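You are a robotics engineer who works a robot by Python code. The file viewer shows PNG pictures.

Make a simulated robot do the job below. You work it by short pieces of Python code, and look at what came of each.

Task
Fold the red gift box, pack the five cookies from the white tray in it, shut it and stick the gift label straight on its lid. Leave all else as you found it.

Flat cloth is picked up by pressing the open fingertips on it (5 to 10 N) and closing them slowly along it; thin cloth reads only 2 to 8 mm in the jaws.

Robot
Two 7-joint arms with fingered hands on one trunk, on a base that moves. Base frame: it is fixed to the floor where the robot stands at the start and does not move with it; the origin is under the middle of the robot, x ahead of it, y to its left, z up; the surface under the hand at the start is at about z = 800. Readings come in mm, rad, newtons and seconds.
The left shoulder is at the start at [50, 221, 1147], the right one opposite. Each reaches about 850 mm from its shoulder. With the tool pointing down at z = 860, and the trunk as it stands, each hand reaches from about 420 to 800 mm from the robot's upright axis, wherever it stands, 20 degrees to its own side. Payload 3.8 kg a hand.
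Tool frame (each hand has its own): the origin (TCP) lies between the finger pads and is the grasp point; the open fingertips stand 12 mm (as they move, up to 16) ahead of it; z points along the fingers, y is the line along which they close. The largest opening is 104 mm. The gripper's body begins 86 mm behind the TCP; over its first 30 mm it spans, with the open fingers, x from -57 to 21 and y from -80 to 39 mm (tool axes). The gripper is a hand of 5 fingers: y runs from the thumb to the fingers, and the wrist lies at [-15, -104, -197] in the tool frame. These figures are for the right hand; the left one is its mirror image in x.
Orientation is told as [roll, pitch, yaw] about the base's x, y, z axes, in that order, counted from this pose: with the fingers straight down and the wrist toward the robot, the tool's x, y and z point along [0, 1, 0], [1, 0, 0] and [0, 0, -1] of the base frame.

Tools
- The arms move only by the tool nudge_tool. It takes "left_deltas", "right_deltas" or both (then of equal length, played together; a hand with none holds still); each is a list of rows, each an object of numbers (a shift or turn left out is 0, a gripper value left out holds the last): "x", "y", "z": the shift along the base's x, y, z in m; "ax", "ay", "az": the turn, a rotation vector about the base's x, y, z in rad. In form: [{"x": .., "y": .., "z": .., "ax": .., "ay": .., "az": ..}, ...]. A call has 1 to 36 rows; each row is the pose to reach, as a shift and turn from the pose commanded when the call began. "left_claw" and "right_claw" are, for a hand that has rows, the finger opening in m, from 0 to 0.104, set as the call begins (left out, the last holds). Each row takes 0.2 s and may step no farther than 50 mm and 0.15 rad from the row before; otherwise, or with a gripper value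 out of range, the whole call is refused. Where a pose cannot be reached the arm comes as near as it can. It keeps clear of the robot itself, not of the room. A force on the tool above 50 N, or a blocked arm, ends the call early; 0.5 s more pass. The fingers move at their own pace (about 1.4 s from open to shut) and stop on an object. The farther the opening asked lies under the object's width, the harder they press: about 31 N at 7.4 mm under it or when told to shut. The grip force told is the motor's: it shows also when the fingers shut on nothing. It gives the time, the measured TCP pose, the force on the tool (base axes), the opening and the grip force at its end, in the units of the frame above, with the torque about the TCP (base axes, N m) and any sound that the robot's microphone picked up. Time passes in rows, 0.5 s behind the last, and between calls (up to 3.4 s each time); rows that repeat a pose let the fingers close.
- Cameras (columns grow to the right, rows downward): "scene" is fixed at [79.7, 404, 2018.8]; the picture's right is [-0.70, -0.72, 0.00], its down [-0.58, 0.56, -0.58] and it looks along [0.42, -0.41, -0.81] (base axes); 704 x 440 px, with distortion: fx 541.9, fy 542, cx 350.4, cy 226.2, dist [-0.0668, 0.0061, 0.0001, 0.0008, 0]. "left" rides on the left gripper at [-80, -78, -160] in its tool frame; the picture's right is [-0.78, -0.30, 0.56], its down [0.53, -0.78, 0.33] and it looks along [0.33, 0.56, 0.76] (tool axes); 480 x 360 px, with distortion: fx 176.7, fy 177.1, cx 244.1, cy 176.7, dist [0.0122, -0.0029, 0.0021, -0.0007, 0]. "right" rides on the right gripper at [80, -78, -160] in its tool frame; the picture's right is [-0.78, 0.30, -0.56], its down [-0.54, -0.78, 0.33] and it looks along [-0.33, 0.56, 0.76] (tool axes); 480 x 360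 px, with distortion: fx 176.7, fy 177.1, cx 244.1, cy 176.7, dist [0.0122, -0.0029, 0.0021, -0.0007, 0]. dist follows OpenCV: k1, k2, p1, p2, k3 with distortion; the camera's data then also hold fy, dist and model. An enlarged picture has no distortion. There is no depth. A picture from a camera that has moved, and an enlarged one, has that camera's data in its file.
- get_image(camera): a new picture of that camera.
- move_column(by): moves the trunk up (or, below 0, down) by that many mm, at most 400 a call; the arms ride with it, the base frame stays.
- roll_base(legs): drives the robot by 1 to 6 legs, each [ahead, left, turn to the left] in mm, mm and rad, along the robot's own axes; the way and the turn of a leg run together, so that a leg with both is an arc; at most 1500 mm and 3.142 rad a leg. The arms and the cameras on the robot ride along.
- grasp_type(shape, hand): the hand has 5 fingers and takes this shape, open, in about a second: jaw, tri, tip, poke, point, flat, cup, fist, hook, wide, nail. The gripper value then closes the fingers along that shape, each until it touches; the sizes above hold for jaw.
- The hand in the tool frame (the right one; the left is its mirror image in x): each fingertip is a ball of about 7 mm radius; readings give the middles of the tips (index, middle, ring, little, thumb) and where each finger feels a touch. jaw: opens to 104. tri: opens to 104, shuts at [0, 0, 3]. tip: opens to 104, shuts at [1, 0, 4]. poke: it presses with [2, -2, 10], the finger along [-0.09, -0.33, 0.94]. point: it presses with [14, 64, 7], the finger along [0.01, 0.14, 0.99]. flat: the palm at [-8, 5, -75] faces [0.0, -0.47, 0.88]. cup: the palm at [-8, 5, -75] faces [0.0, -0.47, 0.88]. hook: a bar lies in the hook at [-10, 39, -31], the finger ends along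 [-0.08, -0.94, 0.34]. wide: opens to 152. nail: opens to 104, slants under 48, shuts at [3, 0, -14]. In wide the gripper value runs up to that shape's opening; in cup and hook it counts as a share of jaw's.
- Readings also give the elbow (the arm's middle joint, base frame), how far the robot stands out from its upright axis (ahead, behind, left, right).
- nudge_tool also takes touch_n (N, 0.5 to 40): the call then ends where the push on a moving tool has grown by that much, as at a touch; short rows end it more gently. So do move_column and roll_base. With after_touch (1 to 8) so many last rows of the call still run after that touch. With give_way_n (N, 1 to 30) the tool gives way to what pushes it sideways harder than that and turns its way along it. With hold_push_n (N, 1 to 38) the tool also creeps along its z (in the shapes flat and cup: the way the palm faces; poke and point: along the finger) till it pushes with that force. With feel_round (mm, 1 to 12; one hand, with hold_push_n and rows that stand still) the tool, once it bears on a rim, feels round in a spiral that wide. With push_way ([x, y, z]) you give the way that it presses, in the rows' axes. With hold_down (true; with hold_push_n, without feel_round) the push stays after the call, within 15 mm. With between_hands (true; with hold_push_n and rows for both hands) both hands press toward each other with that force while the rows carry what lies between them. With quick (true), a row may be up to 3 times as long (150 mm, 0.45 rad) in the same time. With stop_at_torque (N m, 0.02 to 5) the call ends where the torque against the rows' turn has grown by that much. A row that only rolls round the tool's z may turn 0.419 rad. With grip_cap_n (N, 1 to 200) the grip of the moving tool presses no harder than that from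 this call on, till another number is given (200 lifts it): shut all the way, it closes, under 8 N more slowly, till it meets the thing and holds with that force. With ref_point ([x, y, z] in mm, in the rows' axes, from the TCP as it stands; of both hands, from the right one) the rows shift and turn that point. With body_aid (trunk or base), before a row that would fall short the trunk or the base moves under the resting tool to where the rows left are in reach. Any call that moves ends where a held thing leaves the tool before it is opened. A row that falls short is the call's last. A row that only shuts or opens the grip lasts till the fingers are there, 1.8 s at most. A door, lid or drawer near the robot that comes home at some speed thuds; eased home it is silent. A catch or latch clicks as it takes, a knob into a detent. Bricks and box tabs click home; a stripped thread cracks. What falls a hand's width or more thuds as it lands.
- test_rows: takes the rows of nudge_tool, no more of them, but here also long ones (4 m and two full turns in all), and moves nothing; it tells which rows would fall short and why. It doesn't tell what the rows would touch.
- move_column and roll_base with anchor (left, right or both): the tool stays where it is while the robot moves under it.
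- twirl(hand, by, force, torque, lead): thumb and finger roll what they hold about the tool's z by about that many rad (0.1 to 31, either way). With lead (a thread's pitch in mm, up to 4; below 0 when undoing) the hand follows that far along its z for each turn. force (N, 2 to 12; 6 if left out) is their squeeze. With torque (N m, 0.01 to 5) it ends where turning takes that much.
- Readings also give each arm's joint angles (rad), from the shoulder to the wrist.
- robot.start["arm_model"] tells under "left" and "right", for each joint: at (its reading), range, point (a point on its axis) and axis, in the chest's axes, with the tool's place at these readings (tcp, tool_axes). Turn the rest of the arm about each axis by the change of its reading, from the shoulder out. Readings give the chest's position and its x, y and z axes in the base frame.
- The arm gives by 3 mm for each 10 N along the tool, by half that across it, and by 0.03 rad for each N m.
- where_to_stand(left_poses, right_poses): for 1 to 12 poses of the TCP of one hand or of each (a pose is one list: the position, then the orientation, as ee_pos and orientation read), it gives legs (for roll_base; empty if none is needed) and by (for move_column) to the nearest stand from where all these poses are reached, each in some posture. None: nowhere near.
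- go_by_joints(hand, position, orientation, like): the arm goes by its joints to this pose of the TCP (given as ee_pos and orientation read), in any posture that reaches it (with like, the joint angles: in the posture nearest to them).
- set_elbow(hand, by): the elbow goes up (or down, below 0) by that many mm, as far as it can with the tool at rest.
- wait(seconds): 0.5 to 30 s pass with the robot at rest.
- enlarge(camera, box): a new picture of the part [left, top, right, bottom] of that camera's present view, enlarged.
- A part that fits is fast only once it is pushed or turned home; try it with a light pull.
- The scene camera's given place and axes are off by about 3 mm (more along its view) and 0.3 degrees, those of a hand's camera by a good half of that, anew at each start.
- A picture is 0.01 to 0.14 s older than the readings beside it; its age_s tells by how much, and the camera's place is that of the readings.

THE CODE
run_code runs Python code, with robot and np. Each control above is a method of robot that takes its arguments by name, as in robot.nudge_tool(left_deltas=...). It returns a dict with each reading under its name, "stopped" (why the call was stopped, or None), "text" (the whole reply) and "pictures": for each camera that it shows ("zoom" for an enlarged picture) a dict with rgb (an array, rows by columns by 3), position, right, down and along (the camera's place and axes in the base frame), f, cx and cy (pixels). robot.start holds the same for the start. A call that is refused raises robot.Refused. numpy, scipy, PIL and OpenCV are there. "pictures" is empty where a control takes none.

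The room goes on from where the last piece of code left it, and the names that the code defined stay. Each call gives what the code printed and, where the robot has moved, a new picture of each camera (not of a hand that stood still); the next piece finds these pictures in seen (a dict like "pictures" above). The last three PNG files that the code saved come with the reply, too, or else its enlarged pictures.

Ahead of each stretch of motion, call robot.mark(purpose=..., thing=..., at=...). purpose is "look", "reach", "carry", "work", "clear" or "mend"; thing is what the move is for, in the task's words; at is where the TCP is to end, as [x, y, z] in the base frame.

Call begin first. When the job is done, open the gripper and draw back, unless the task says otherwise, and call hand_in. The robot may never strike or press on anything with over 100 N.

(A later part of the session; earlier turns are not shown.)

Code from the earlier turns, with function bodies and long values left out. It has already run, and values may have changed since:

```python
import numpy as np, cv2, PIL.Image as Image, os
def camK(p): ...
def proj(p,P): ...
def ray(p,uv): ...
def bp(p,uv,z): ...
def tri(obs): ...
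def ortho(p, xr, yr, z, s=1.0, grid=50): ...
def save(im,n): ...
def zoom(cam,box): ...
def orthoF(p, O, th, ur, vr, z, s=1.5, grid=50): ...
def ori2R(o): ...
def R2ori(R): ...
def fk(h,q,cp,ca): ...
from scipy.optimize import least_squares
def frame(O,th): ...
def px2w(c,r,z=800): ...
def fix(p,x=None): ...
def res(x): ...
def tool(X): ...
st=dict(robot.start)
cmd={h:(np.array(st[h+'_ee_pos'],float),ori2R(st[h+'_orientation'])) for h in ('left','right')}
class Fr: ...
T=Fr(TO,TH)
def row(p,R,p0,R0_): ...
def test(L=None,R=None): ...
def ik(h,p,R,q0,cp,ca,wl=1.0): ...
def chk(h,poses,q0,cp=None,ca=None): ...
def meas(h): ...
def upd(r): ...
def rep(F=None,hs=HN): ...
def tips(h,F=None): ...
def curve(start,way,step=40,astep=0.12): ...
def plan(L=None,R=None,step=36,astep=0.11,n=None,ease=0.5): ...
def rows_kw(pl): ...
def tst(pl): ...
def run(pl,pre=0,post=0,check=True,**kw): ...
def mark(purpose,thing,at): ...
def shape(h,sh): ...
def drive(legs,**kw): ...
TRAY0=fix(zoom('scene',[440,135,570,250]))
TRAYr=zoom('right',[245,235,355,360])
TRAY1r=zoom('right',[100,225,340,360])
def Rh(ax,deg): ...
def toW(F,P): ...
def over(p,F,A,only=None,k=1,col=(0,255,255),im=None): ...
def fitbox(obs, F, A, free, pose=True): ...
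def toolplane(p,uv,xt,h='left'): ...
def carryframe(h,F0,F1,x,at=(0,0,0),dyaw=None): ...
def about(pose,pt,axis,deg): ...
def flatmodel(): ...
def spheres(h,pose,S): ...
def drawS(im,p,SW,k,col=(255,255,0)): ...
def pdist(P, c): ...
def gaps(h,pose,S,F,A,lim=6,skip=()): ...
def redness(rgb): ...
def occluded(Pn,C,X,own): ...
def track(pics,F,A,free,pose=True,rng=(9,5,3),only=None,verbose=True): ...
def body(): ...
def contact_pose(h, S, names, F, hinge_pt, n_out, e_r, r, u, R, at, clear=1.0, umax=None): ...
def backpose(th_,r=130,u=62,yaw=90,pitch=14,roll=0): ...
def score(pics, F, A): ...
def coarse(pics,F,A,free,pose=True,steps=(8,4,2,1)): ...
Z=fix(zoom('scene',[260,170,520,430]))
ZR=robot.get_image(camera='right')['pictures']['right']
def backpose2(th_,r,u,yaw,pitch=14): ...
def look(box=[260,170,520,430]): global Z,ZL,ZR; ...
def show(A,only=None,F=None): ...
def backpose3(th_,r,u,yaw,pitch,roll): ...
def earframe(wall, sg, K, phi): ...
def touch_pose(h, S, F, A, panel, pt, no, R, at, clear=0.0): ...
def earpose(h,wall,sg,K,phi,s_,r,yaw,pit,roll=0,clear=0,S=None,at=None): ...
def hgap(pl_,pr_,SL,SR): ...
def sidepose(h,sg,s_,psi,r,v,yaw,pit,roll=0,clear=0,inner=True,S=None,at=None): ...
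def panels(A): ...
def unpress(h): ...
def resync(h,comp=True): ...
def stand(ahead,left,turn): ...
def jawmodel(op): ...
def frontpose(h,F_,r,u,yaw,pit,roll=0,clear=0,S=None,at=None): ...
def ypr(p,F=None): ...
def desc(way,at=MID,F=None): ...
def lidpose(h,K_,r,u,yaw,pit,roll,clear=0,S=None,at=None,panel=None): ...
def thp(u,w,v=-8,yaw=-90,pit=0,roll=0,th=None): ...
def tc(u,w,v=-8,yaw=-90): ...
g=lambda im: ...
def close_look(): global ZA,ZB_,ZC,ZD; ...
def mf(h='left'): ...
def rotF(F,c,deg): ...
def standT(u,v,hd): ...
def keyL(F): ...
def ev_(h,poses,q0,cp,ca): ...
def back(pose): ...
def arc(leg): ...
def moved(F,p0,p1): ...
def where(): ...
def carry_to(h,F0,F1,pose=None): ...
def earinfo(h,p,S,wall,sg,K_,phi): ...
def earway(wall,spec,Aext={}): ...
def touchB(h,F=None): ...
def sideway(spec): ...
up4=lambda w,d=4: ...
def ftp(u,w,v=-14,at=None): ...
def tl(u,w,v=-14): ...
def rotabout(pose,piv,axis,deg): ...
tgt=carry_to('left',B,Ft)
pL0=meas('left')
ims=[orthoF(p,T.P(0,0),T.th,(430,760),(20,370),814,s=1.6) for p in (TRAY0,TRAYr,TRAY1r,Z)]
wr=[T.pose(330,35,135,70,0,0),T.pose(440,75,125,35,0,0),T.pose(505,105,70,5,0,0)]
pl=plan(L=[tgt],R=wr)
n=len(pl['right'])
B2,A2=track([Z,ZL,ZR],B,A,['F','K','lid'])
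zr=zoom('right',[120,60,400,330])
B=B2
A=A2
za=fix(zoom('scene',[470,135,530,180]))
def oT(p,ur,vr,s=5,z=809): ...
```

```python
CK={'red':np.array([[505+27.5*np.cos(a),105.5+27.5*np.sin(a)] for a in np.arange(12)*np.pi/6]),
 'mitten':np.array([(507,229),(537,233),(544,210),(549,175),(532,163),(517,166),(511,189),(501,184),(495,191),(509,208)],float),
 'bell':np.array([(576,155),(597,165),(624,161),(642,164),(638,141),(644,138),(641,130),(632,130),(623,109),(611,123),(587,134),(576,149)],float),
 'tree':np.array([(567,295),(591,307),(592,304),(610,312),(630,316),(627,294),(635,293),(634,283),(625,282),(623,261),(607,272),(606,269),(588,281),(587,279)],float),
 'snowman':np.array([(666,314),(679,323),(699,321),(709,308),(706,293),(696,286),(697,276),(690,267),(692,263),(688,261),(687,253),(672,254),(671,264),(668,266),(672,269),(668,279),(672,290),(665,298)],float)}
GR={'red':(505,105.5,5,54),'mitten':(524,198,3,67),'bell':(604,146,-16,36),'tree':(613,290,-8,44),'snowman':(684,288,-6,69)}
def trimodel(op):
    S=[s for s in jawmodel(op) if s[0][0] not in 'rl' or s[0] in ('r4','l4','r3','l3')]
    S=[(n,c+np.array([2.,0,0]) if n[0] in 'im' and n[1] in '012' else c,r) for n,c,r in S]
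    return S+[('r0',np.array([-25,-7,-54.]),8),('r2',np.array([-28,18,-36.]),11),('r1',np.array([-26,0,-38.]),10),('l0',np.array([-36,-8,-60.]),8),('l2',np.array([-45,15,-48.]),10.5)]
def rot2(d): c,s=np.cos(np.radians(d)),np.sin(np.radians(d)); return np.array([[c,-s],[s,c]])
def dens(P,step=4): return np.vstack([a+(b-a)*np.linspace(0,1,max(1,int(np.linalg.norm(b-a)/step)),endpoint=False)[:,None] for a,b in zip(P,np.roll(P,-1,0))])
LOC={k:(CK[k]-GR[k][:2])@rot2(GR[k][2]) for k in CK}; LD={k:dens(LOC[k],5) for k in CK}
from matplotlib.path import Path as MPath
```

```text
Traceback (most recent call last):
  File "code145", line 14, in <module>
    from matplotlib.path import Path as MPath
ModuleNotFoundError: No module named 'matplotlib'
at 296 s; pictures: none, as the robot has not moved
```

```python
from scipy.optimize import minimize
def sdist(P,Q):
    a=P[None]; e=(np.roll(P,-1,0)-P)[None]; d=Q[:,None]-a; t=np.clip((d*e).sum(2)/(e*e).sum(2),0,1); D=np.linalg.norm(d-t[...,None]*e,axis=2).min(1)
    y0=a[...,1]; y1=y0+e[...,1]; cr=((y0>Q[:,None,1])!=(y1>Q[:,None,1]))&(d[...,0]<e[...,0]*d[...,1]/np.where(e[...,1]==0,1e-9,e[...,1]))
    return np.where(cr.sum(1)%2==1,-D,D)
ORD=['red','mitten','bell','tree','snowman']
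HS={k:(np.array([c for n,c,r in trimodel(GR[k][3]+7)]),np.array([r for n,c,r in trimodel(GR[k][3]+7)]),[n for n,c,r in trimodel(GR[k][3]+7)]) for k in ORD}
LS=spheres('left',meas('left'),jawmodel(11)); LC=np.array([B.inv(c) for n,c,r in LS]); LR=np.array([r for n,c,r in LS])
def layout_gaps(x,order,withL):
    out={}; placed=[]
    for i,k in enumerate(order):
        u,v,yw=x[3*i:3*i+3]; Rm=rot2(yw); P=LOC[k]@Rm.T+(u,v); D=LD[k]@Rm.T+(u,v)
        C,Rr,nm=HS[k]; xy=np.c_[-C[:,0],C[:,1]]@Rm.T+(u,v); w=14.5-C[:,2]; low=w-Rr<88
        out[k+' hand-wall']=min((109.5-np.abs(xy[low,0])-Rr[low]).min(),(76+0.05*np.minimum(w[low],85)+xy[low,1]-Rr[low]).min(),(76+0.04*w-xy[:,1]-Rr).min())-6
        out[k+' wall']=min(93-np.abs(P[:,0]).max(),72-np.abs(P[:,1]).max())
        if withL: out[k+' L']=(np.linalg.norm(np.c_[xy,w][:,None]-LC[None],axis=2)-Rr[:,None]-LR[None]).min()-10; out[k+' Lc']=P[:,0].min()+88
        tp=np.array([n in('i0','m0','t0') for n in nm])
        for k2,P2,D2 in placed:
            out[k+'/'+k2]=min(sdist(P2,D).min(),sdist(P,D2).min())-4; out[k+' tips/'+k2]=sdist(P2,xy[tp]).min()-10
        placed.append((k,P,D))
    return out
import time
def search(order,withL,secs=25,seed=0):
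    rng=np.random.default_rng(seed); best=[]; t0=time.time()
    lo=np.tile([-90,-55,-35],5); hi=np.tile([60,40,100],5)
    def f(x): return np.r_[np.minimum(0,np.array(list(layout_gaps(x,order,withL).values()))-1),0.004*x[2::3]]
    while time.time()-t0<secs:
        so=least_squares(f,rng.uniform(lo,hi),bounds=(lo,hi),x_scale=10,max_nfev=25,diff_step=1e-3); best.append((so.cost,so.x))
    best.sort(key=lambda t:t[0]); return best
for withL in (True,False):
    b=search(ORD,withL); print(withL,len(b),[round(c,1) for c,_ in b[:5]]); print(b[0][1].reshape(5,3).round()); print({k:round(v,1) for k,v in layout_gaps(b[0][1],ORD,withL).items() if v<0}); globals()['best%d'%withL]=b
```

```text
True 17 [np.float64(218.4), np.float64(266.5), np.float64(308.2), np.float64(341.5), np.float64(352.1)]
[[-57.   3.   4.]
 [  8. -38.  74.]
 [ 48.  -3.   3.]
 [ 14.  27. -28.]
 [-53. -53.  82.]]
{'red L': np.float64(-4.5), 'mitten hand-wall': np.float64(-0.4), 'mitten tips/red': np.float64(-4.2), 'bell hand-wall': np.float64(-1.6), 'bell/mitten': np.float64(-1.8), 'bell tips/mitten': np.float64(-2.1), 'tree/bell': np.float64(-1.6), 'snowman hand-wall': np.float64(-10.1), 'snowman L': np.float64(-12.6), 'snowman/mitten': np.float64(-2.5), 'snowman tips/mitten': np.float64(-4.1)}
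False 18 [np.float64(47.9), np.float64(99.5), np.float64(143.3), np.float64(161.4), np.float64(200.7)]
[[-59.  19. -28.]
 [  2. -35.  66.]
 [ 48.  -5.   3.]
 [ 17.  28. -28.]
 [-58. -39.  64.]]
{'mitten hand-wall': np.float64(-1.1), 'bell hand-wall': np.float64(-1.8), 'bell/mitten': np.float64(-2.4), 'tree hand-wall': np.float64(-0.6), 'tree tips/mitten': np.float64(-0.6), 'tree/bell': np.float64(-0.5), 'snowman hand-wall': np.float64(-5.9), 'snowman/red': np.float64(-1.6), 'snowman/mitten': np.float64(-1.0), 'snowman tips/mitten': np.float64(-1.4)}
at 296 s; pictures: none, as the robot has not moved
```

```python
import itertools
def refine(order,x0,n=30):
    lo=np.tile([-90,-55,-40],5); hi=np.tile([60,40,105],5)
    f=lambda x:np.r_[np.minimum(0,np.array(list(layout_gaps(x,order,False).values()))-1),0.004*x[2::3]]
    so=least_squares(f,np.clip(x0,lo+.1,hi-.1),bounds=(lo,hi),x_scale=10,max_nfev=n,diff_step=1e-3); return so.cost,so.x
seeds=[dict(red=(-60,22,-20),mitten=(0,-38,75),bell=(48,-5,3),tree=(15,28,-28),snowman=(-55,-38,70)),
 dict(red=(-62,20,0),mitten=(45,-40,85),bell=(48,25,0),tree=(-5,28,0),snowman=(-40,-42,90)),
 dict(red=(-5,20,0),mitten=(45,-42,90),bell=(50,25,0),tree=(-62,28,0),snowman=(-40,-42,90)),
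 dict(red=(-5,20,0),snowman=(45,-42,90),tree=(50,25,0),bell=(-62,28,0),mitten=(-40,-42,90)),
 dict(red=(-10,20,0),snowman=(-68,0,0),tree=(48,28,0),bell=(48,-30,0),mitten=(-20,-40,60)),
 dict(red=(0,-45,90),snowman=(-68,0,0),tree=(48,28,0),bell=(52,-28,0),mitten=(-20,15,0)),
 dict(red=(-20,-45,90),mitten=(-68,0,0),tree=(48,28,0),bell=(48,-28,0),snowman=(-20,18,0))]
res=[]; t0=time.time(); rng=np.random.default_rng(1)
orders=[['red']+list(p) for p in itertools.permutations(['mitten','bell','tree','snowman'])]
while time.time()-t0<100:
    o=orders[rng.integers(len(orders))]; si=rng.integers(len(seeds)); x0=np.array([seeds[si][k] for k in o],float).ravel()+rng.normal(0,3,15)
    c,x=refine(o,x0,20); res.append((c,o,x,si))
res.sort(key=lambda t:t[0])
for c,o,x,si in res[:4]: print(round(c,1),si,dict(zip(o,x.reshape(5,3).round().tolist())),{k:round(float(v),1) for k,v in layout_gaps(x,o,False).items() if v<0})
```

```text
0.1 1 {'red': [-65.0, 7.0, -3.0], 'bell': [45.0, 12.0, 4.0], 'snowman': [-43.0, -47.0, 91.0], 'mitten': [47.0, -38.0, 76.0], 'tree': [-8.0, 24.0, -25.0]} {}
0.1 1 {'red': [-65.0, 10.0, 2.0], 'bell': [47.0, 14.0, 33.0], 'snowman': [-41.0, -44.0, 93.0], 'mitten': [45.0, -35.0, 70.0], 'tree': [1.0, 22.0, -18.0]} {}
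0.1 1 {'red': [-65.0, 8.0, 6.0], 'snowman': [-42.0, -46.0, 93.0], 'tree': [-3.0, 22.0, -20.0], 'bell': [45.0, 11.0, 21.0], 'mitten': [47.0, -38.0, 76.0]} {}
0.1 1 {'red': [-65.0, 17.0, -10.0], 'bell': [50.0, 9.0, 43.0], 'mitten': [46.0, -40.0, 80.0], 'tree': [5.0, 22.0, -18.0], 'snowman': [-44.0, -41.0, 81.0]} {}
at 296 s; pictures: none, as the robot has not moved
```

```python
ORD=res[1][1]; LAY=dict(zip(ORD,res[1][2].reshape(5,3))); print(ORD)
cL=B.inv(cmd['left'][0]); print(cL,ypr(cmd['left']))
mark('clear','red gift box: left side wall',B.P(-200,-20,135))
r=run({'left':[(cmd['left'][0]+B.V(1,0,2),cmd['left'][1])]*2},left_claw=0.036,grip_cap_n=200)
u,v,yw,wd=GR['red']; eR=T.inv(meas('right')[0])-T.inv(cmd['right'][0]); print(eR)
pre=T.pose(u-eR[0],v-eR[1],27-eR[2],yw,0,0)
wl=[B.pose(-117,cL[1],65,-92,0,0),B.pose(-124,cL[1],112,-91,0,0),B.pose(-200,-20,135,-90,0,0)]
pl=plan(L=wl,n=7); pl['right']=plan(R=[pre],n=7)['right']
mark('reach','red round cookie',T.P(u,v,14))
r=run(pl,right_claw=0.066); rep(T,['right'])
r=run(plan(R=[(pre[0]-np.array([0,0,17.]),pre[1])],n=6,ease=0),touch_n=2); rep(T,['right']); print(touchB('right',T),tips('right',T))
zr=zoom('right',[160,130,300,290]); save(zr['rgb'],'a1.png')
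```

```text
['red', 'bell', 'snowman', 'mitten', 'tree']
[-120.01846213  -13.4154776    22.2       ] [-93.  -0.  -0.]
[ 1.74825911 -1.02141876 -3.9       ]
t 299.2 stopped: None
  right uvw [504.1 106.2  26.3] ypr [ 5.3 -0.5  0.3] err [-0.5 -0.7 -4.6] F [0.5 0.3 0.6] M [0.0, 0.02, -0.02] w 66.4 0.1 q [ 0.11  0.85 -0.06  2.09  0.65 -1.25  0.4 ]
t 300.9 stopped: stopped in row 6 (right hand): the force on the tool changed by as much as was asked; the commanded pose now lies on the row's line, as far along as the tool got
  right uvw [504.  106.   15.9] ypr [ 5.3 -0.4  0.2] err [0. 0. 0.] F [0.3 0.1 0.7] M [-0.05, -0.07, 0.0] w 66.4 0.0 q [ 0.1   0.84 -0.06  2.08  0.64 -1.22  0.4 ]
  | right_touch: [-, [-13.0, 39.5, 11.6], -, -, -]
[[513.3, 146.4, 4.0]] [[492.8 146.1  11.2]
 [509.3 146.9  11.7]
 [529.9 101.6  71.3]
 [541.3 102.1  78. ]
 [507.2  65.2  13.8]]
at 301 s; pictures: scene, right, left, a1.png
```

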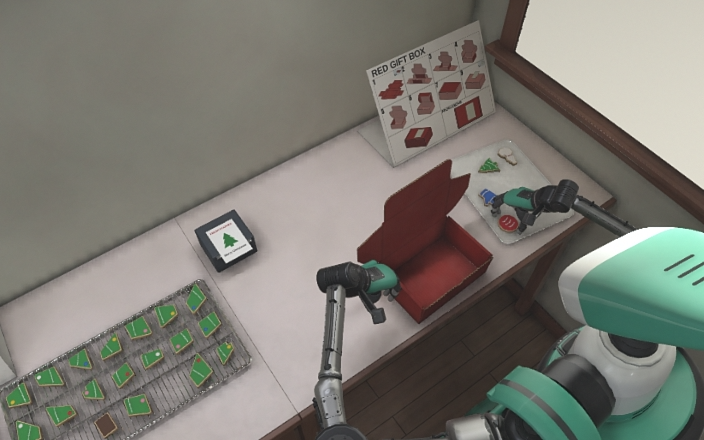

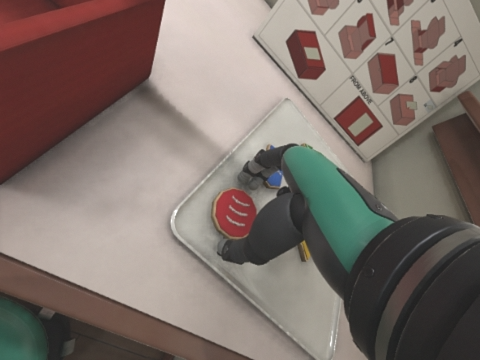

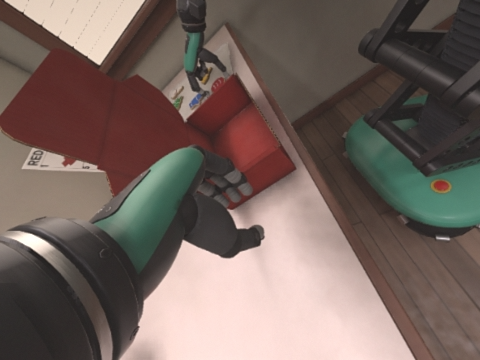

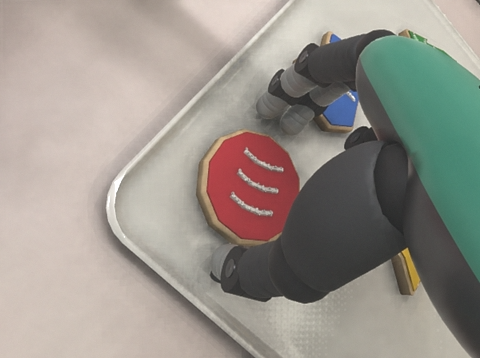

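```python
c=cmd['right']; t1=rotabout(c,T.P(502,146,11),T.R(5,0,0)[:,0]*-1,1.3); t1=(t1[0]+np.array([0,0,0.3]),t1[1]); print(T.inv(t1[0]),ypr(t1,T))
r=run({'right':[t1]*5},right_claw=0.040,grip_cap_n=6); rep(T,['right']); print(touchB('right',T))
```

```text
[503.9998577  105.85747619  15.28981132] [5. 1. 0.]
t 302.3 stopped: None
  right uvw [504.7 106.9  15.4] ypr [5.1 1.  0.5] err [ 0.9 -0.8  0.1] F [ 0.  -0.3  1.5] M [-0.01, 0.02, 0.0] w 50.7 6.3 q [ 0.07  0.84 -0.05  2.09  0.62 -1.19  0.4 ]
  | left_mean force: [0.19, 0.05, 0.16]
  | right_mean force: [-0.23, -0.23, 1.19]
  | right_touch: [[5.9, 28.6, 4.3], [-8.3, 27.5, 4.3], -, -, [0.2, -28.7, 3.5]]
[[496.2, 134.9, 11.7], [510.4, 135.1, 11.5], [507.0, 78.3, 11.4]]
at 302 s; pictures: scene, right
```

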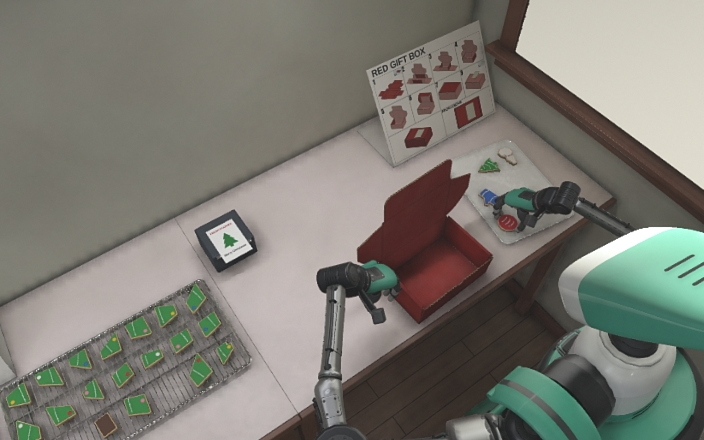

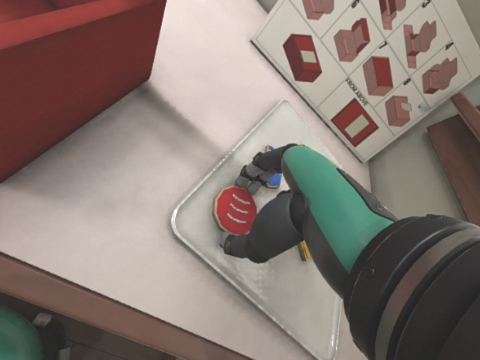

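```python
def carry_path(k,pit=1):
    u,v,yw=LAY[k]; c=cmd['right']; cB=B.inv(c[0]); y0=ypr(c)[0]; f=lambda t:y0+(yw-y0)*t
    w=[(c[0]+np.array([0,0,30.]),c[1])]
    if cB[1]>40: w+=[B.pose(cB[0]-0.25*(cB[0]-215),cB[1]-0.5*(cB[1]+5),92,f(.15),pit,0),B.pose(215,0,118,f(.35),pit,0)]
    else: w+=[B.pose(cB[0]-0.3*(cB[0]-140),cB[1]*0.8,98,f(.2),pit,0)]
    w+=[B.pose(max(u+55,118),v*0.6,126,f(.65),pit,0)]
    if u<20: w+=[B.pose(u+42,v,112,f(.9),pit,0)]
    w+=[B.pose(u+4,v,78 if u<20 else 96,yw,pit,0),B.pose(u,v,50,yw,pit,0),B.pose(u,v,26,yw,pit,0)]
    return w
def cookie_gap(k,p):
    Q=np.c_[-LD[k][:,0],LD[k][:,1],np.full(len(LD[k]),11.5)]; Qb=np.array([B.inv(p[0]+p[1]@q) for q in Q]); Pn=panels(A)
    return min(min(pdist(Pn[n],q) for q in Qb[::2]) for n in ('Sr','Ir','Il','F','K','lid','wr'))
def review(k,pl,op):
    S=trimodel(op); gs=[gaps('right',p,S,B,A,lim=30,skip=('base',)) for p in pl]; m={}
    for d in gs:
        for n,(s_,v) in d.items():
            if n!='table' and v<m.get(n,('',99))[1]: m[n]=(s_,v)
    print(len(pl),'hand',m,'cookie',None if k is None else round(min(cookie_gap(k,p) for p in pl),1),'L',min(hgap(meas('left'),p,jawmodel(36),S) for p in pl),tst({'right':pl}))
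B2,_=track([Z,ZL,ZR],B,A,[],rng=(5,3),verbose=False); look([340,110,600,370]); B2,_=track([Z,ZL,ZR],B,A,[],rng=(6,3)); B=B2
w=carry_path('red'); pl=plan(R=w,step=42); review('red',pl['right'],54)
```

```text
shift [2.1 1.6 0.8] {} n 335 med 1.25
13 hand {'Sr': ('i0', 28.9), 'Ir': ('i0', 29.5), 'wr': ('m2', 24.6), 'lid': ('m2', 17.1), 'K': ('m2', 15.4), 'Il': ('t3', 23.8), 'eKl': ('i4', 29.5)} cookie 19.0 L (28.9, 'i4', 'cam') every row is in reach
at 302 s; pictures: scene, 655_zoom.png
```

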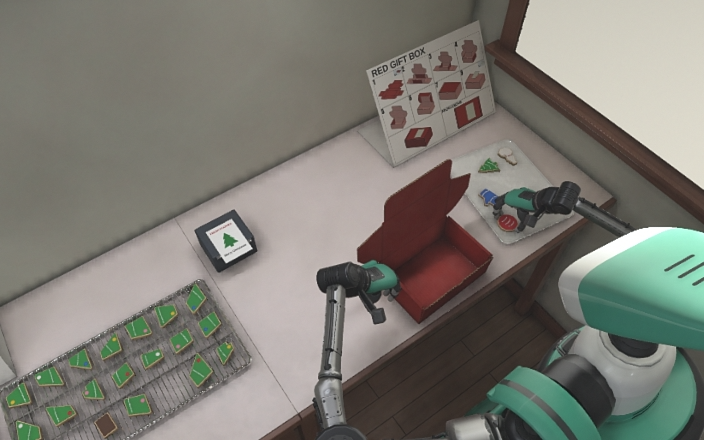

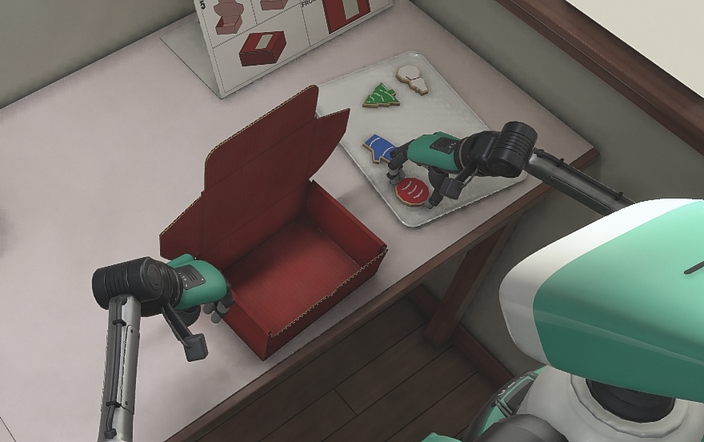

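```python
def setdown(k):
    u,v,yw=LAY[k]; m=B.inv(meas('right')[0]); c=cmd['right']; d=np.array([u,v])-m[:2]; d=d if np.linalg.norm(d)>1.5 else d*0
    tgt=(c[0]+B.V(d[0],d[1],11-m[2]),c[1]); r=run(plan(R=[tgt],n=4,ease=0),touch_n=1.5); rep(B,['right']); return r
mark('carry','red round cookie',B.P(*LAY['red'][:2],14))
pl=plan(R=w,n=16); r=run(pl); rep(B,['right'])
if not r['stopped'] and st['right_grasp_force']>3:
    setdown('red')
look([360,170,520,330]); save(g(ZR['rgb']),'a1.png'); save(g(Z['rgb']),'a2.png')
```

```text
t 305.9 stopped: None
  right uvw [-62.9   9.9  26.5] ypr [2.1 1.1 0.4] err [-0.4 -1.6  0.5] F [0.5 0.3 0.1] M [0.0, 0.02, 0.01] w 50.6 5.8 q [ 0.78  0.23 -0.99  1.82  0.12 -1.57  0.97]
  | right_touch: [[6.8, 27.8, 4.7], [-8.4, 28.0, 4.1], -, -, [-1.3, -27.5, 2.5]]
t 307.4 stopped: stopped in row 4 (right hand): the force on the tool changed by as much as was asked; the commanded pose now lies on the row's line, as far along as the tool got
  right uvw [-65.5  11.7  15.5] ypr [2.1 1.2 0.4] err [0. 0. 0.] F [-1.   1.   1.2] M [-0.03, -0.06, 0.0] w 50.6 5.5 q [ 0.76  0.23 -1.    1.8   0.11 -1.55  0.97]
  | right_touch: [[7.7, 27.5, 4.7], [-8.3, 27.9, 4.7], -, -, [-1.7, -28.0, 2.7]]
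at 307 s; pictures: scene, right, a1.png, a2.png
```

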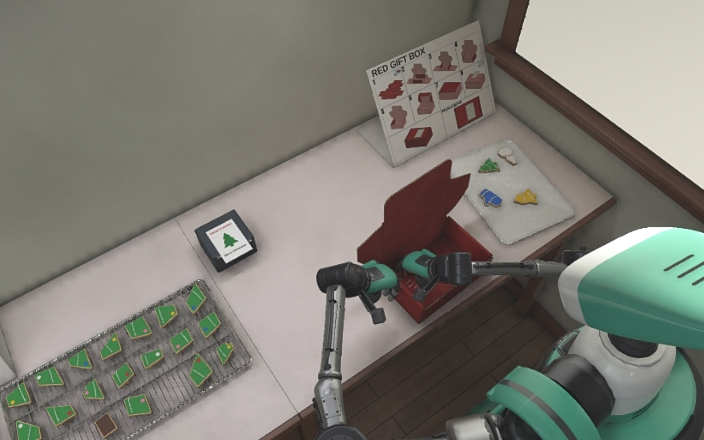

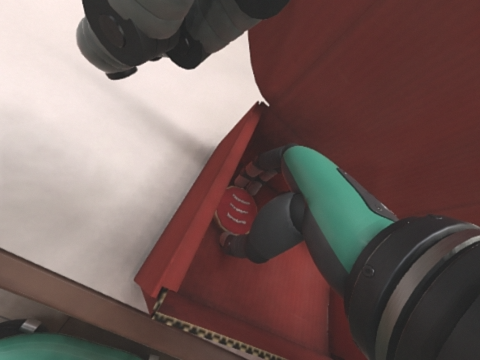

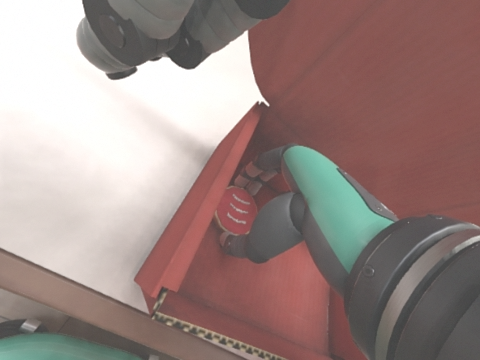

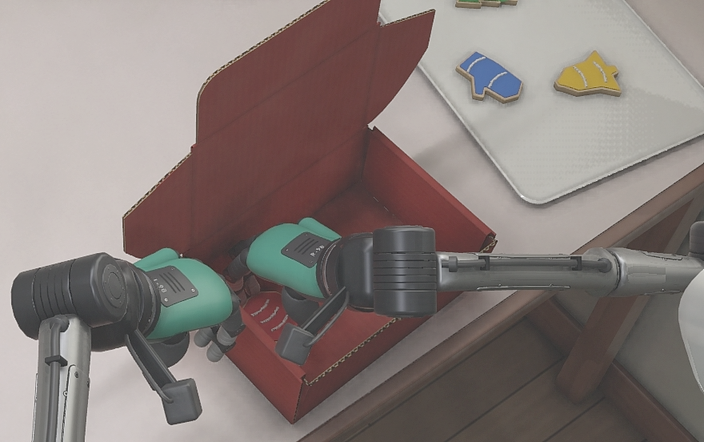

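```python
sc=fix(robot.get_image(camera='scene')['pictures']['scene'])
zs=fix(zoom('scene',[460,0,704,240])); save(zs['rgb'],'a1.png')
for px in [(488,43),(600,118),(700,186)]:
    C,v=ray(sc,[px]); c=T.inv(C); d=T.inv(C+v[0])-c
    print(px,[ (c+d*(uu-c[0])/d[0]).round().tolist() for uu in (770,800,835)])
q0=np.array([0.1,0.84,-0.06,2.08,0.64,-1.22,0.4])
for k in GR:
    u,v,yw,wd=GR[k]; p,R_=T.pose(u,v,15,yw,1,0); q,e,pts=ik('right',p,R_,q0,st['chest position'],st['chest axes'],wl=0.2); print(k,round(e,1),q.round(2),'elbow',T.inv(pts[3]).round(),'sw',round(np.linalg.norm(pts[5]-pts[1])))
```

```text
(488, 43) [[770.0, 532.0, 233.0], [800.0, 556.0, 206.0], [835.0, 584.0, 176.0]]
(600, 118) [[770.0, 116.0, 252.0], [800.0, 129.0, 226.0], [835.0, 144.0, 196.0]]
(700, 186) [[770.0, -179.0, 268.0], [800.0, -174.0, 242.0], [835.0, -168.0, 212.0]]
red 0.0 [ 0.07  0.87 -0.06  2.09  0.62 -1.18  0.43] elbow [ 662. -297.  156.] sw 363
mitten 0.0 [ 0.44  0.73 -0.22  1.72  0.61 -1.19  0.28] elbow [ 627. -221.  146.] sw 450
bell 0.0 [ 0.17  0.85 -0.    1.88  0.52 -1.23  0.59] elbow [ 658. -279.  155.] sw 415
tree 0.0 [ 0.8   0.61 -0.25  1.16  0.55 -1.1   0.16] elbow [ 596. -146.  174.] sw 551
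snowman 0.0 [ 0.86  0.67 -0.19  0.96  0.68 -1.04 -0.1 ] elbow [ 609. -140.  193.] sw 577
at 307 s; pictures: a1.png
```

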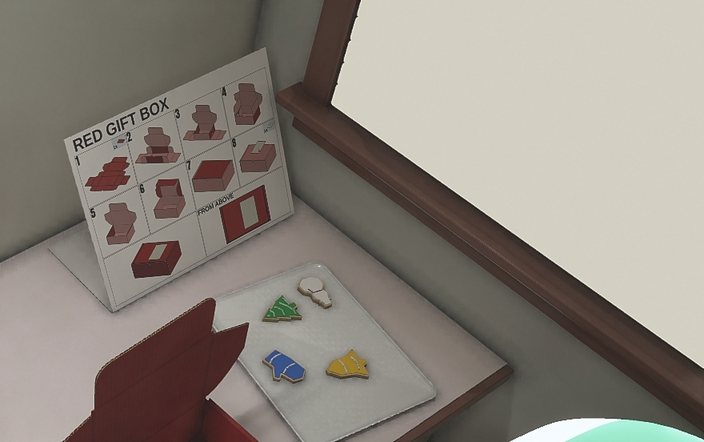

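```python
def fetch_path(k,h=48):
    u,v,yw,wd=GR[k]; c=cmd['right']; cB=B.inv(c[0]); y0=ypr(c)[0]; tg=T.pose(u,v,h,yw,1,0); tB=B.inv(tg[0]); y1=ypr(tg)[0]; f=lambda t:y0+(y1-y0)*t
    w=[B.pose(cB[0],cB[1],52,y0,1,0),B.pose(cB[0]+(10 if cB[0]<20 else 3),cB[1],92,y0,1,0),B.pose(max(cB[0]+60,95),cB[1]*0.6,118,f(.2),1,0),B.pose(215,-2,112,f(.55),1,0)]
    w+=[B.pose(0.5*(215+tB[0])+20,0.45*tB[1],88,f(.85),1,0),tg]
    return w
def fetch(k,op):
    w=fetch_path(k); pl=plan(R=w,step=40); review(None,pl['right'],op)
    mark('clear','cookie in the box',w[1][0]); run({'right':[cmd['right']]},right_claw=op/1000,check=False)
    mark('reach',k+' cookie',T.P(*GR[k][:2],15)); r=run(pl); rep(T,['right']); print(st['stands out'])
def measure(k,z=812):
    global ZR
    ZR=robot.get_image(camera='right')['pictures']['right']; u,v=GR[k][:2]; c=proj(ZR,T.P(u,v,12)[None])[0]
    zr=zoom('right',[int(c[0]-60),int(c[1]-55),int(c[0]+60),int(c[1]+55)])
    ur=(int(u)-60,int(u)+60); vr=(int(v)-60,int(v)+60); s=7; im=oT(zr,ur,vr,s,z)
    px=lambda P:np.c_[(P[:,0]-ur[0])*s,(vr[1]-P[:,1])*s].astype(np.int32)
    cv2.polylines(im,[px(CK[k])],True,(255,0,255),1); save(im,'a1.png')
fetch('bell',63); measure('bell')
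```

```text
16 hand {'K': ('m2', 12.6), 'Il': ('i2', 24.8), 'lid': ('m2', 14.0), 'eKl': ('i2', 29.3), 'eKr': ('i0', 25.1), 'Sr': ('t0', 20.8), 'Ir': ('m0', 23.2), 'wr': ('m2', 22.3), 'eFr': ('t0', 24.9)} cookie None L (27.2, 'i4', 'cam') every row is in reach
t 312.7 stopped: None
  right uvw [603.  143.9  48.3] ypr [-16.1   0.7  -0.3] err [-1.9  1.4  0.3] F [-0.1  0.8  0.1] M [-0.03, 0.0, 0.01] w 63.5 0.1 q [ 0.2   0.99 -0.04  1.93  0.62 -1.26  0.68]
[576.0, 384.0, 538.0, 540.0]
at 313 s; pictures: scene, right, a1.png
```

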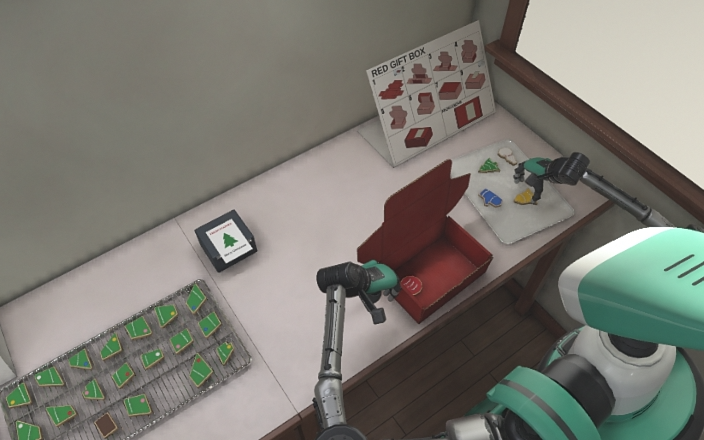

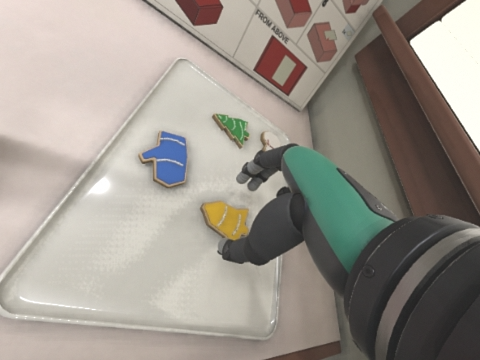

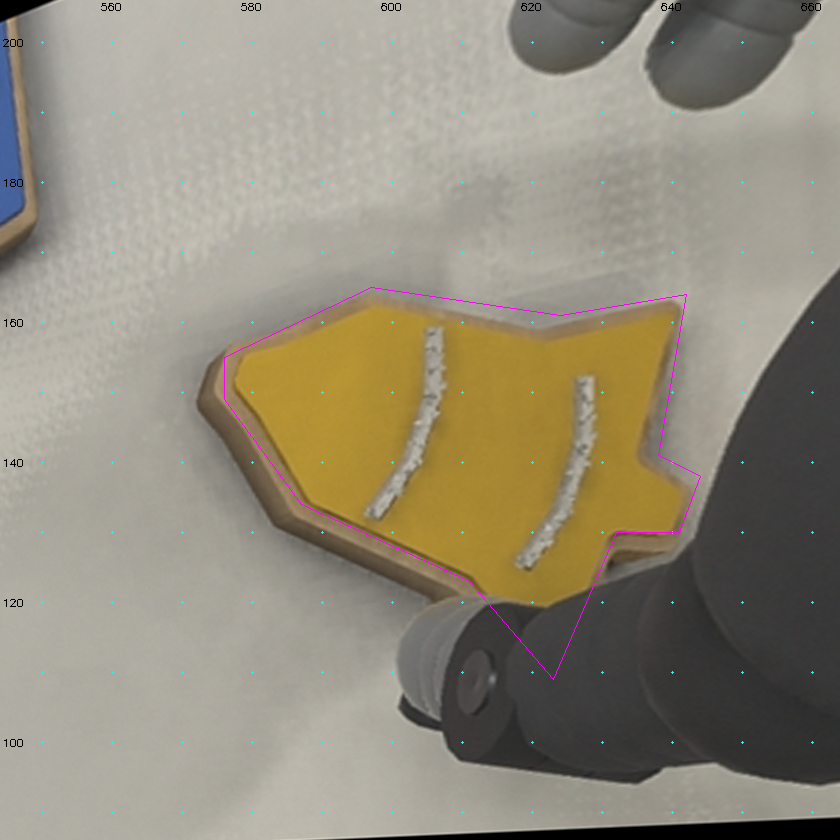

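```python
ZM=zoom('right',[125,115,205,200]); ZT=zoom('right',[200,100,290,165])
def pick(k,du,dv,op):
    u,v,yw,wd=GR[k]; m=T.inv(meas('right')[0]); c=cmd['right']; d=np.array([u+du,v+dv])-m[:2]
    r=run(plan(R=[(c[0]+T.V(d[0],d[1],29-m[2]),c[1])],n=2),right_claw=op/1000); m=T.inv(meas('right')[0]); c=cmd['right']; d=np.array([u+du,v+dv])-m[:2]
    r=run(plan(R=[(c[0]+T.V(d[0],d[1],12-m[2]),c[1])],n=5,ease=0),touch_n=2); rep(T,['right']); print(touchB('right',T))
    m=T.inv(meas('right')[0])
    if m[2]>18: print('stopped high'); return False
    c=cmd['right']; r=run({'right':[(c[0]+np.array([0,0,-0.3]),c[1])]*5},right_claw=max(0,wd-14)/1000,grip_cap_n=6); rep(T,['right']); print(touchB('right',T)); return True
pick('bell',0,-1.5,50)
zr=zoom('right',[170,130,300,280]); save(zr['rgb'],'a1.png')
```

```text
t 315.2 stopped: stopped in row 5 (right hand): the force on the tool changed by as much as was asked; the commanded pose now lies on the row's line, as far along as the tool got
  right uvw [602.4 145.8  16.7] ypr [-16.1   0.7  -0.3] err [0. 0. 0.] F [-0.   0.2  2.2] M [0.04, 0.07, -0.01] w 50.5 0.0 q [ 0.18  0.96 -0.08  1.88  0.56 -1.2   0.68]
  | right_touch: [-, -, -, -, [4.7, -36.8, 11.9]]
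[[587.8, 111.9, 4.3]]
t 317.1 stopped: None
  right uvw [602.5 145.4  16.8] ypr [-16.1   0.7  -0.3] err [-0.4  0.   0.4] F [ 0.2 -1.4  3.5] M [0.0, 0.05, 0.02] w 30.7 6.3 q [ 0.18  0.96 -0.08  1.89  0.56 -1.2   0.68]
  | left_mean force: [-0.02, -0.24, -0.01]
  | right_mean force: [-0.45, 0.12, 2.73]
  | right_touch: [[9.4, 15.6, 4.7], [-8.8, 16.9, 3.3], -, -, [1.0, -22.1, 6.6]]
[[597.8, 163.1, 12.2], [615.7, 159.3, 13.8], [595.5, 124.6, 9.9]]
at 317 s; pictures: scene, right, a1.png
```

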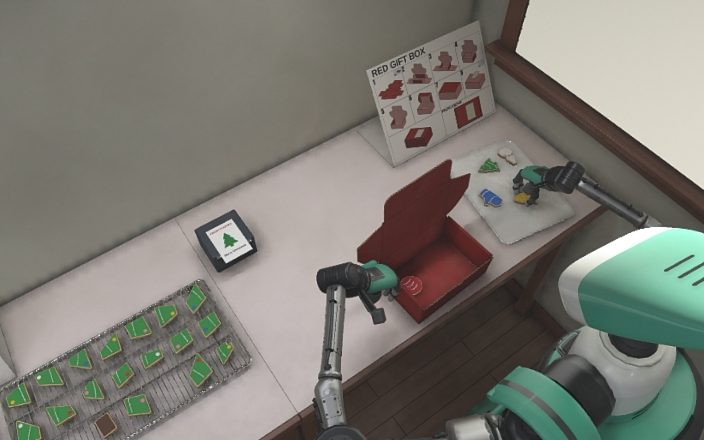

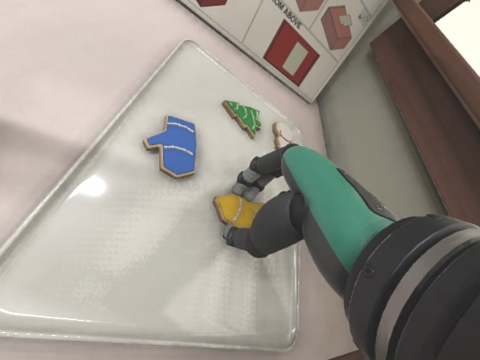

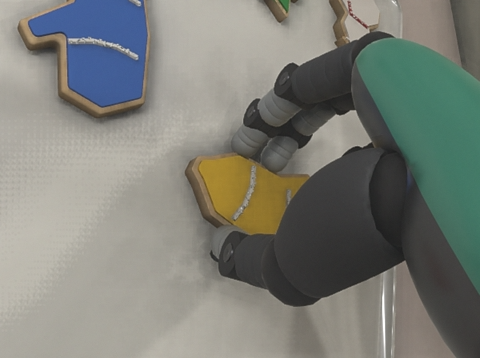

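```python
def deliver(k,name,pit=0.7):
    w=carry_path(k,pit); n=len(plan(R=w,step=42)['right'])+2; pl=plan(R=w,n=n); review(k,pl['right'],GR[k][3])
    mark('carry',name,B.P(*LAY[k][:2],15)); r=run(pl); rep(B,['right'])
    if not r['stopped'] and st['right_grasp_force']>3 and len(touchB('right'))>=2: setdown(k)
    look([360,170,520,330]); save(g(Z['rgb']),'a2.png')
deliver('bell','yellow bell cookie')
```

```text
17 hand {'wr': ('m2', 23.9), 'Sr': ('p3', 25.9), 'Ir': ('l0', 19.8), 'lid': ('l4', 14.8), 'K': ('l3', 15.8), 'eKr': ('l0', 24.9)} cookie 18.0 L (172.4, 'm2', 'i4') every row is in reach
t 320.9 stopped: None
  right uvw [48.2 12.6 24.6] ypr [32.7  0.9  0.3] err [-1.4 -0.8 -1.4] F [ 0.7 -0.8 -0.1] M [-0.01, -0.01, -0.03] w 30.9 5.6 q [ 0.62  0.59 -0.69  1.96  0.65 -1.25  0.24]
  | right_touch: [[9.0, 15.2, 4.3], [-9.1, 16.9, 3.2], -, -, [-0.8, -19.7, 3.2]]
t 322.4 stopped: stopped in row 4 (right hand): the force on the tool changed by as much as was asked; the commanded pose now lies on the row's line, as far along as the tool got
  right uvw [47.  14.6 16.4] ypr [32.7  0.9  0.2] err [0. 0. 0.] F [ 0.  -0.2  1.5] M [-0.01, 0.04, 0.05] w 31.0 6.0 q [ 0.61  0.59 -0.69  1.94  0.64 -1.23  0.23]
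  | right_touch: [[9.2, 16.1, 3.6], [-8.6, 16.8, 3.7], -, -, [-0.5, -20.2, 3.7]]
at 322 s; pictures: scene, right, a2.png
```

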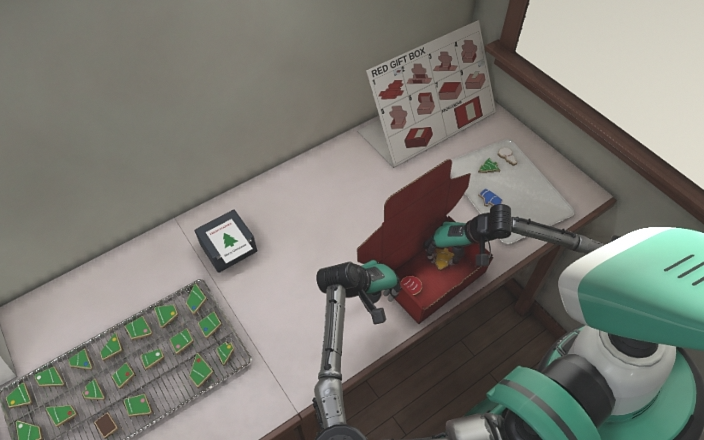

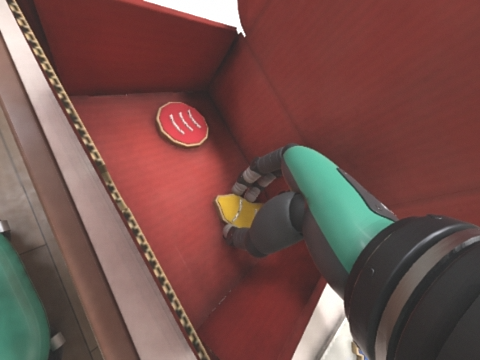

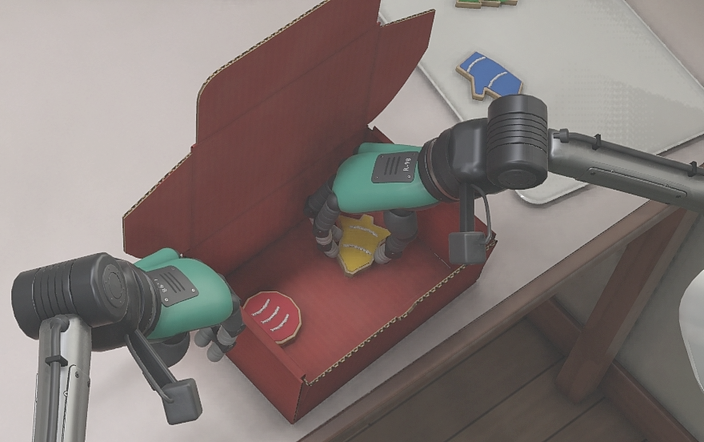

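```python
fetch('snowman',47); measure('snowman')
ims=[]
for k,zz in (('mitten',ZM),('tree',ZT)):
    u,v=GR[k][:2]; ur=(int(u)-55,int(u)+45); vr=(int(v)-50,int(v)+50); s=5; im=oT(zz,ur,vr,s,812.5)
    cv2.polylines(im,[np.c_[(CK[k][:,0]-ur[0])*s,(vr[1]-CK[k][:,1])*s].astype(np.int32)],True,(255,0,255),1); ims.append(im)
save(np.hstack(ims),'a2.png')
```

```text
17 hand {'K': ('m2', 15.2), 'lid': ('l4', 14.6), 'Ir': ('l0', 21.5), 'wr': ('l4', 21.7), 'eKr': ('i0', 25.9), 'Sr': ('t0', 20.5), 'eFr': ('t0', 27.4)} cookie None L (171.9, 'm2', 'i4') every row is in reach
t 327.9 stopped: None
  right uvw [685.3 284.5  47.7] ypr [-5.9  1.1  0.1] err [-3.7 -0.7 -0.3] F [ 0.5 -0.5 -0.1] M [-0.01, 0.0, 0.02] w 47.1 0.0 q [ 0.89  0.77 -0.3   1.04  0.78 -1.08 -0.02]
[710.0, 384.0, 538.0, 560.0]
at 328 s; pictures: scene, right, a1.png, a2.png
```

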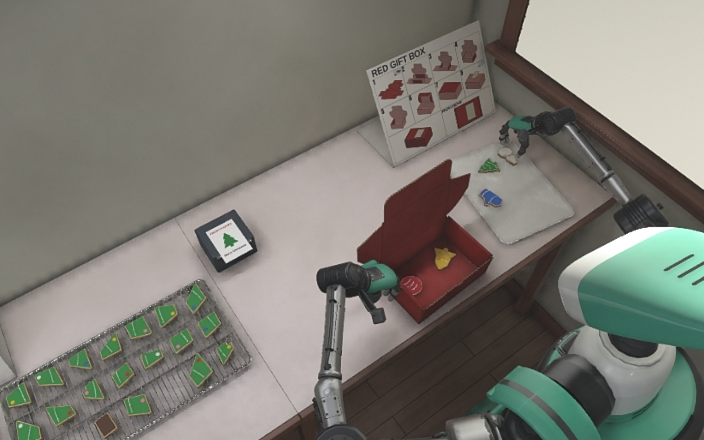

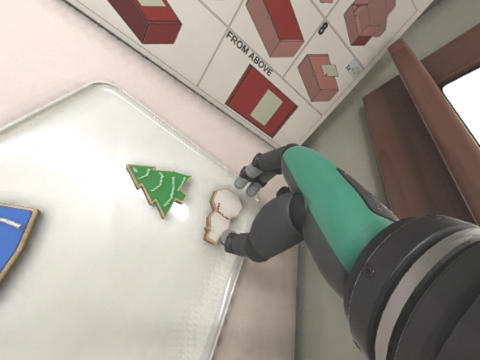

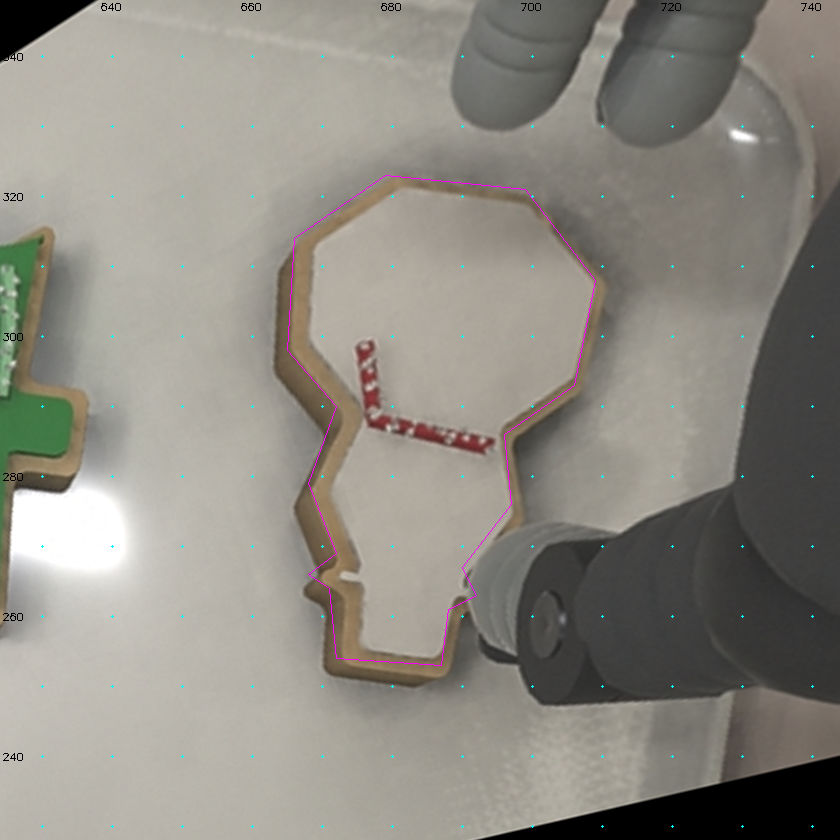

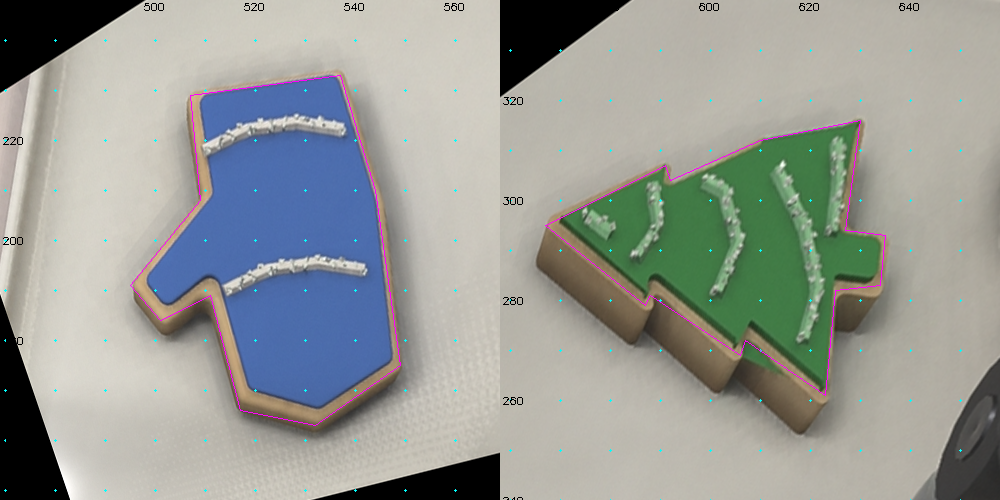

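```python
ok=pick('snowman',1.2,-2.0,75)
zr=zoom('right',[170,130,300,280]); save(zr['rgb'],'a1.png')
```

```text
t 330.3 stopped: stopped in row 5 (right hand): the force on the tool changed by as much as was asked; the commanded pose now lies on the row's line, as far along as the tool got
  right uvw [684.9 287.3  15.5] ypr [-5.9  1.   0. ] err [0. 0. 0.] F [ 0.6  0.7 -0.1] M [0.02, 0.07, 0.0] w 73.9 0.1 q [ 0.88  0.73 -0.31  0.97  0.78 -1.   -0.05]
  | right_touch: [-, -, -, -, [2.5, -51.4, 11.5]]
[[677.1, 236.6, 3.1]]
t 331.9 stopped: None
  right uvw [684.9 287.   16. ] ypr [-5.9  1.   0. ] err [-0.3  0.1  0.8] F [-1.1 -0.1  2.3] M [0.02, 0.08, -0.01] w 66.6 6.3 q [ 0.88  0.73 -0.31  0.97  0.78 -1.   -0.05]
  | left_mean force: [-0.03, -0.17, 0.29]
  | right_mean force: [-0.69, 0.07, 1.59]
  | right_touch: [[8.8, 33.8, 4.0], [-9.3, 32.6, 3.4], -, -, [0.8, -38.7, 5.7]]
[[679.6, 321.5, 12.6], [697.5, 318.5, 13.2], [680.1, 248.6, 9.6]]
at 332 s; pictures: scene, right, a1.png
```

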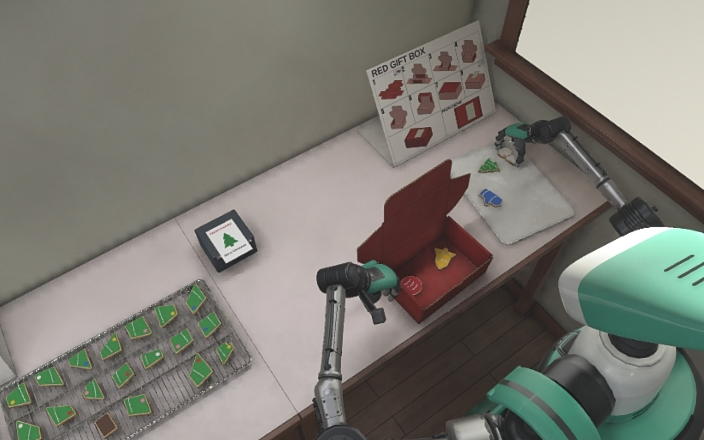

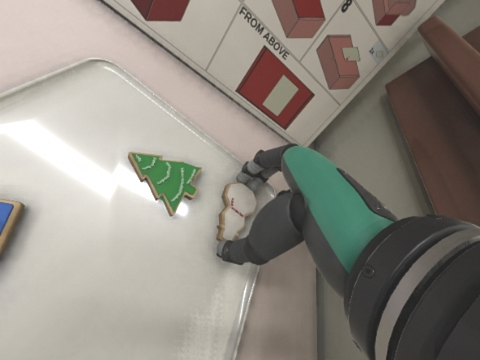

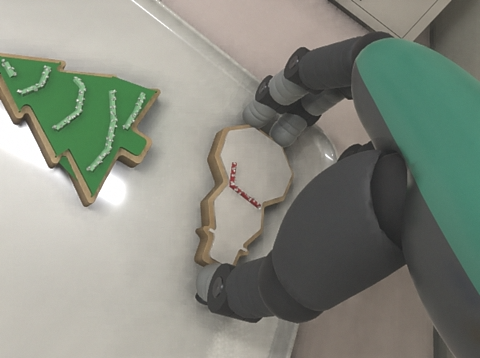

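```python
w=carry_path('snowman',1); pl=plan(R=w,step=42); review('snowman',pl['right'],69)
```

```text
24 hand {'Sr': ('i0', 27.8), 'Ir': ('t0', 25.9), 'F': ('i1', 15.5), 'Il': ('m2', 11.0), 'eFl': ('m2', 15.5), 'Sl': ('m2', 18.5)} cookie 12.3 L (73.7, 'm1', 'm2') every row is in reach
at 332 s; pictures: scene
```

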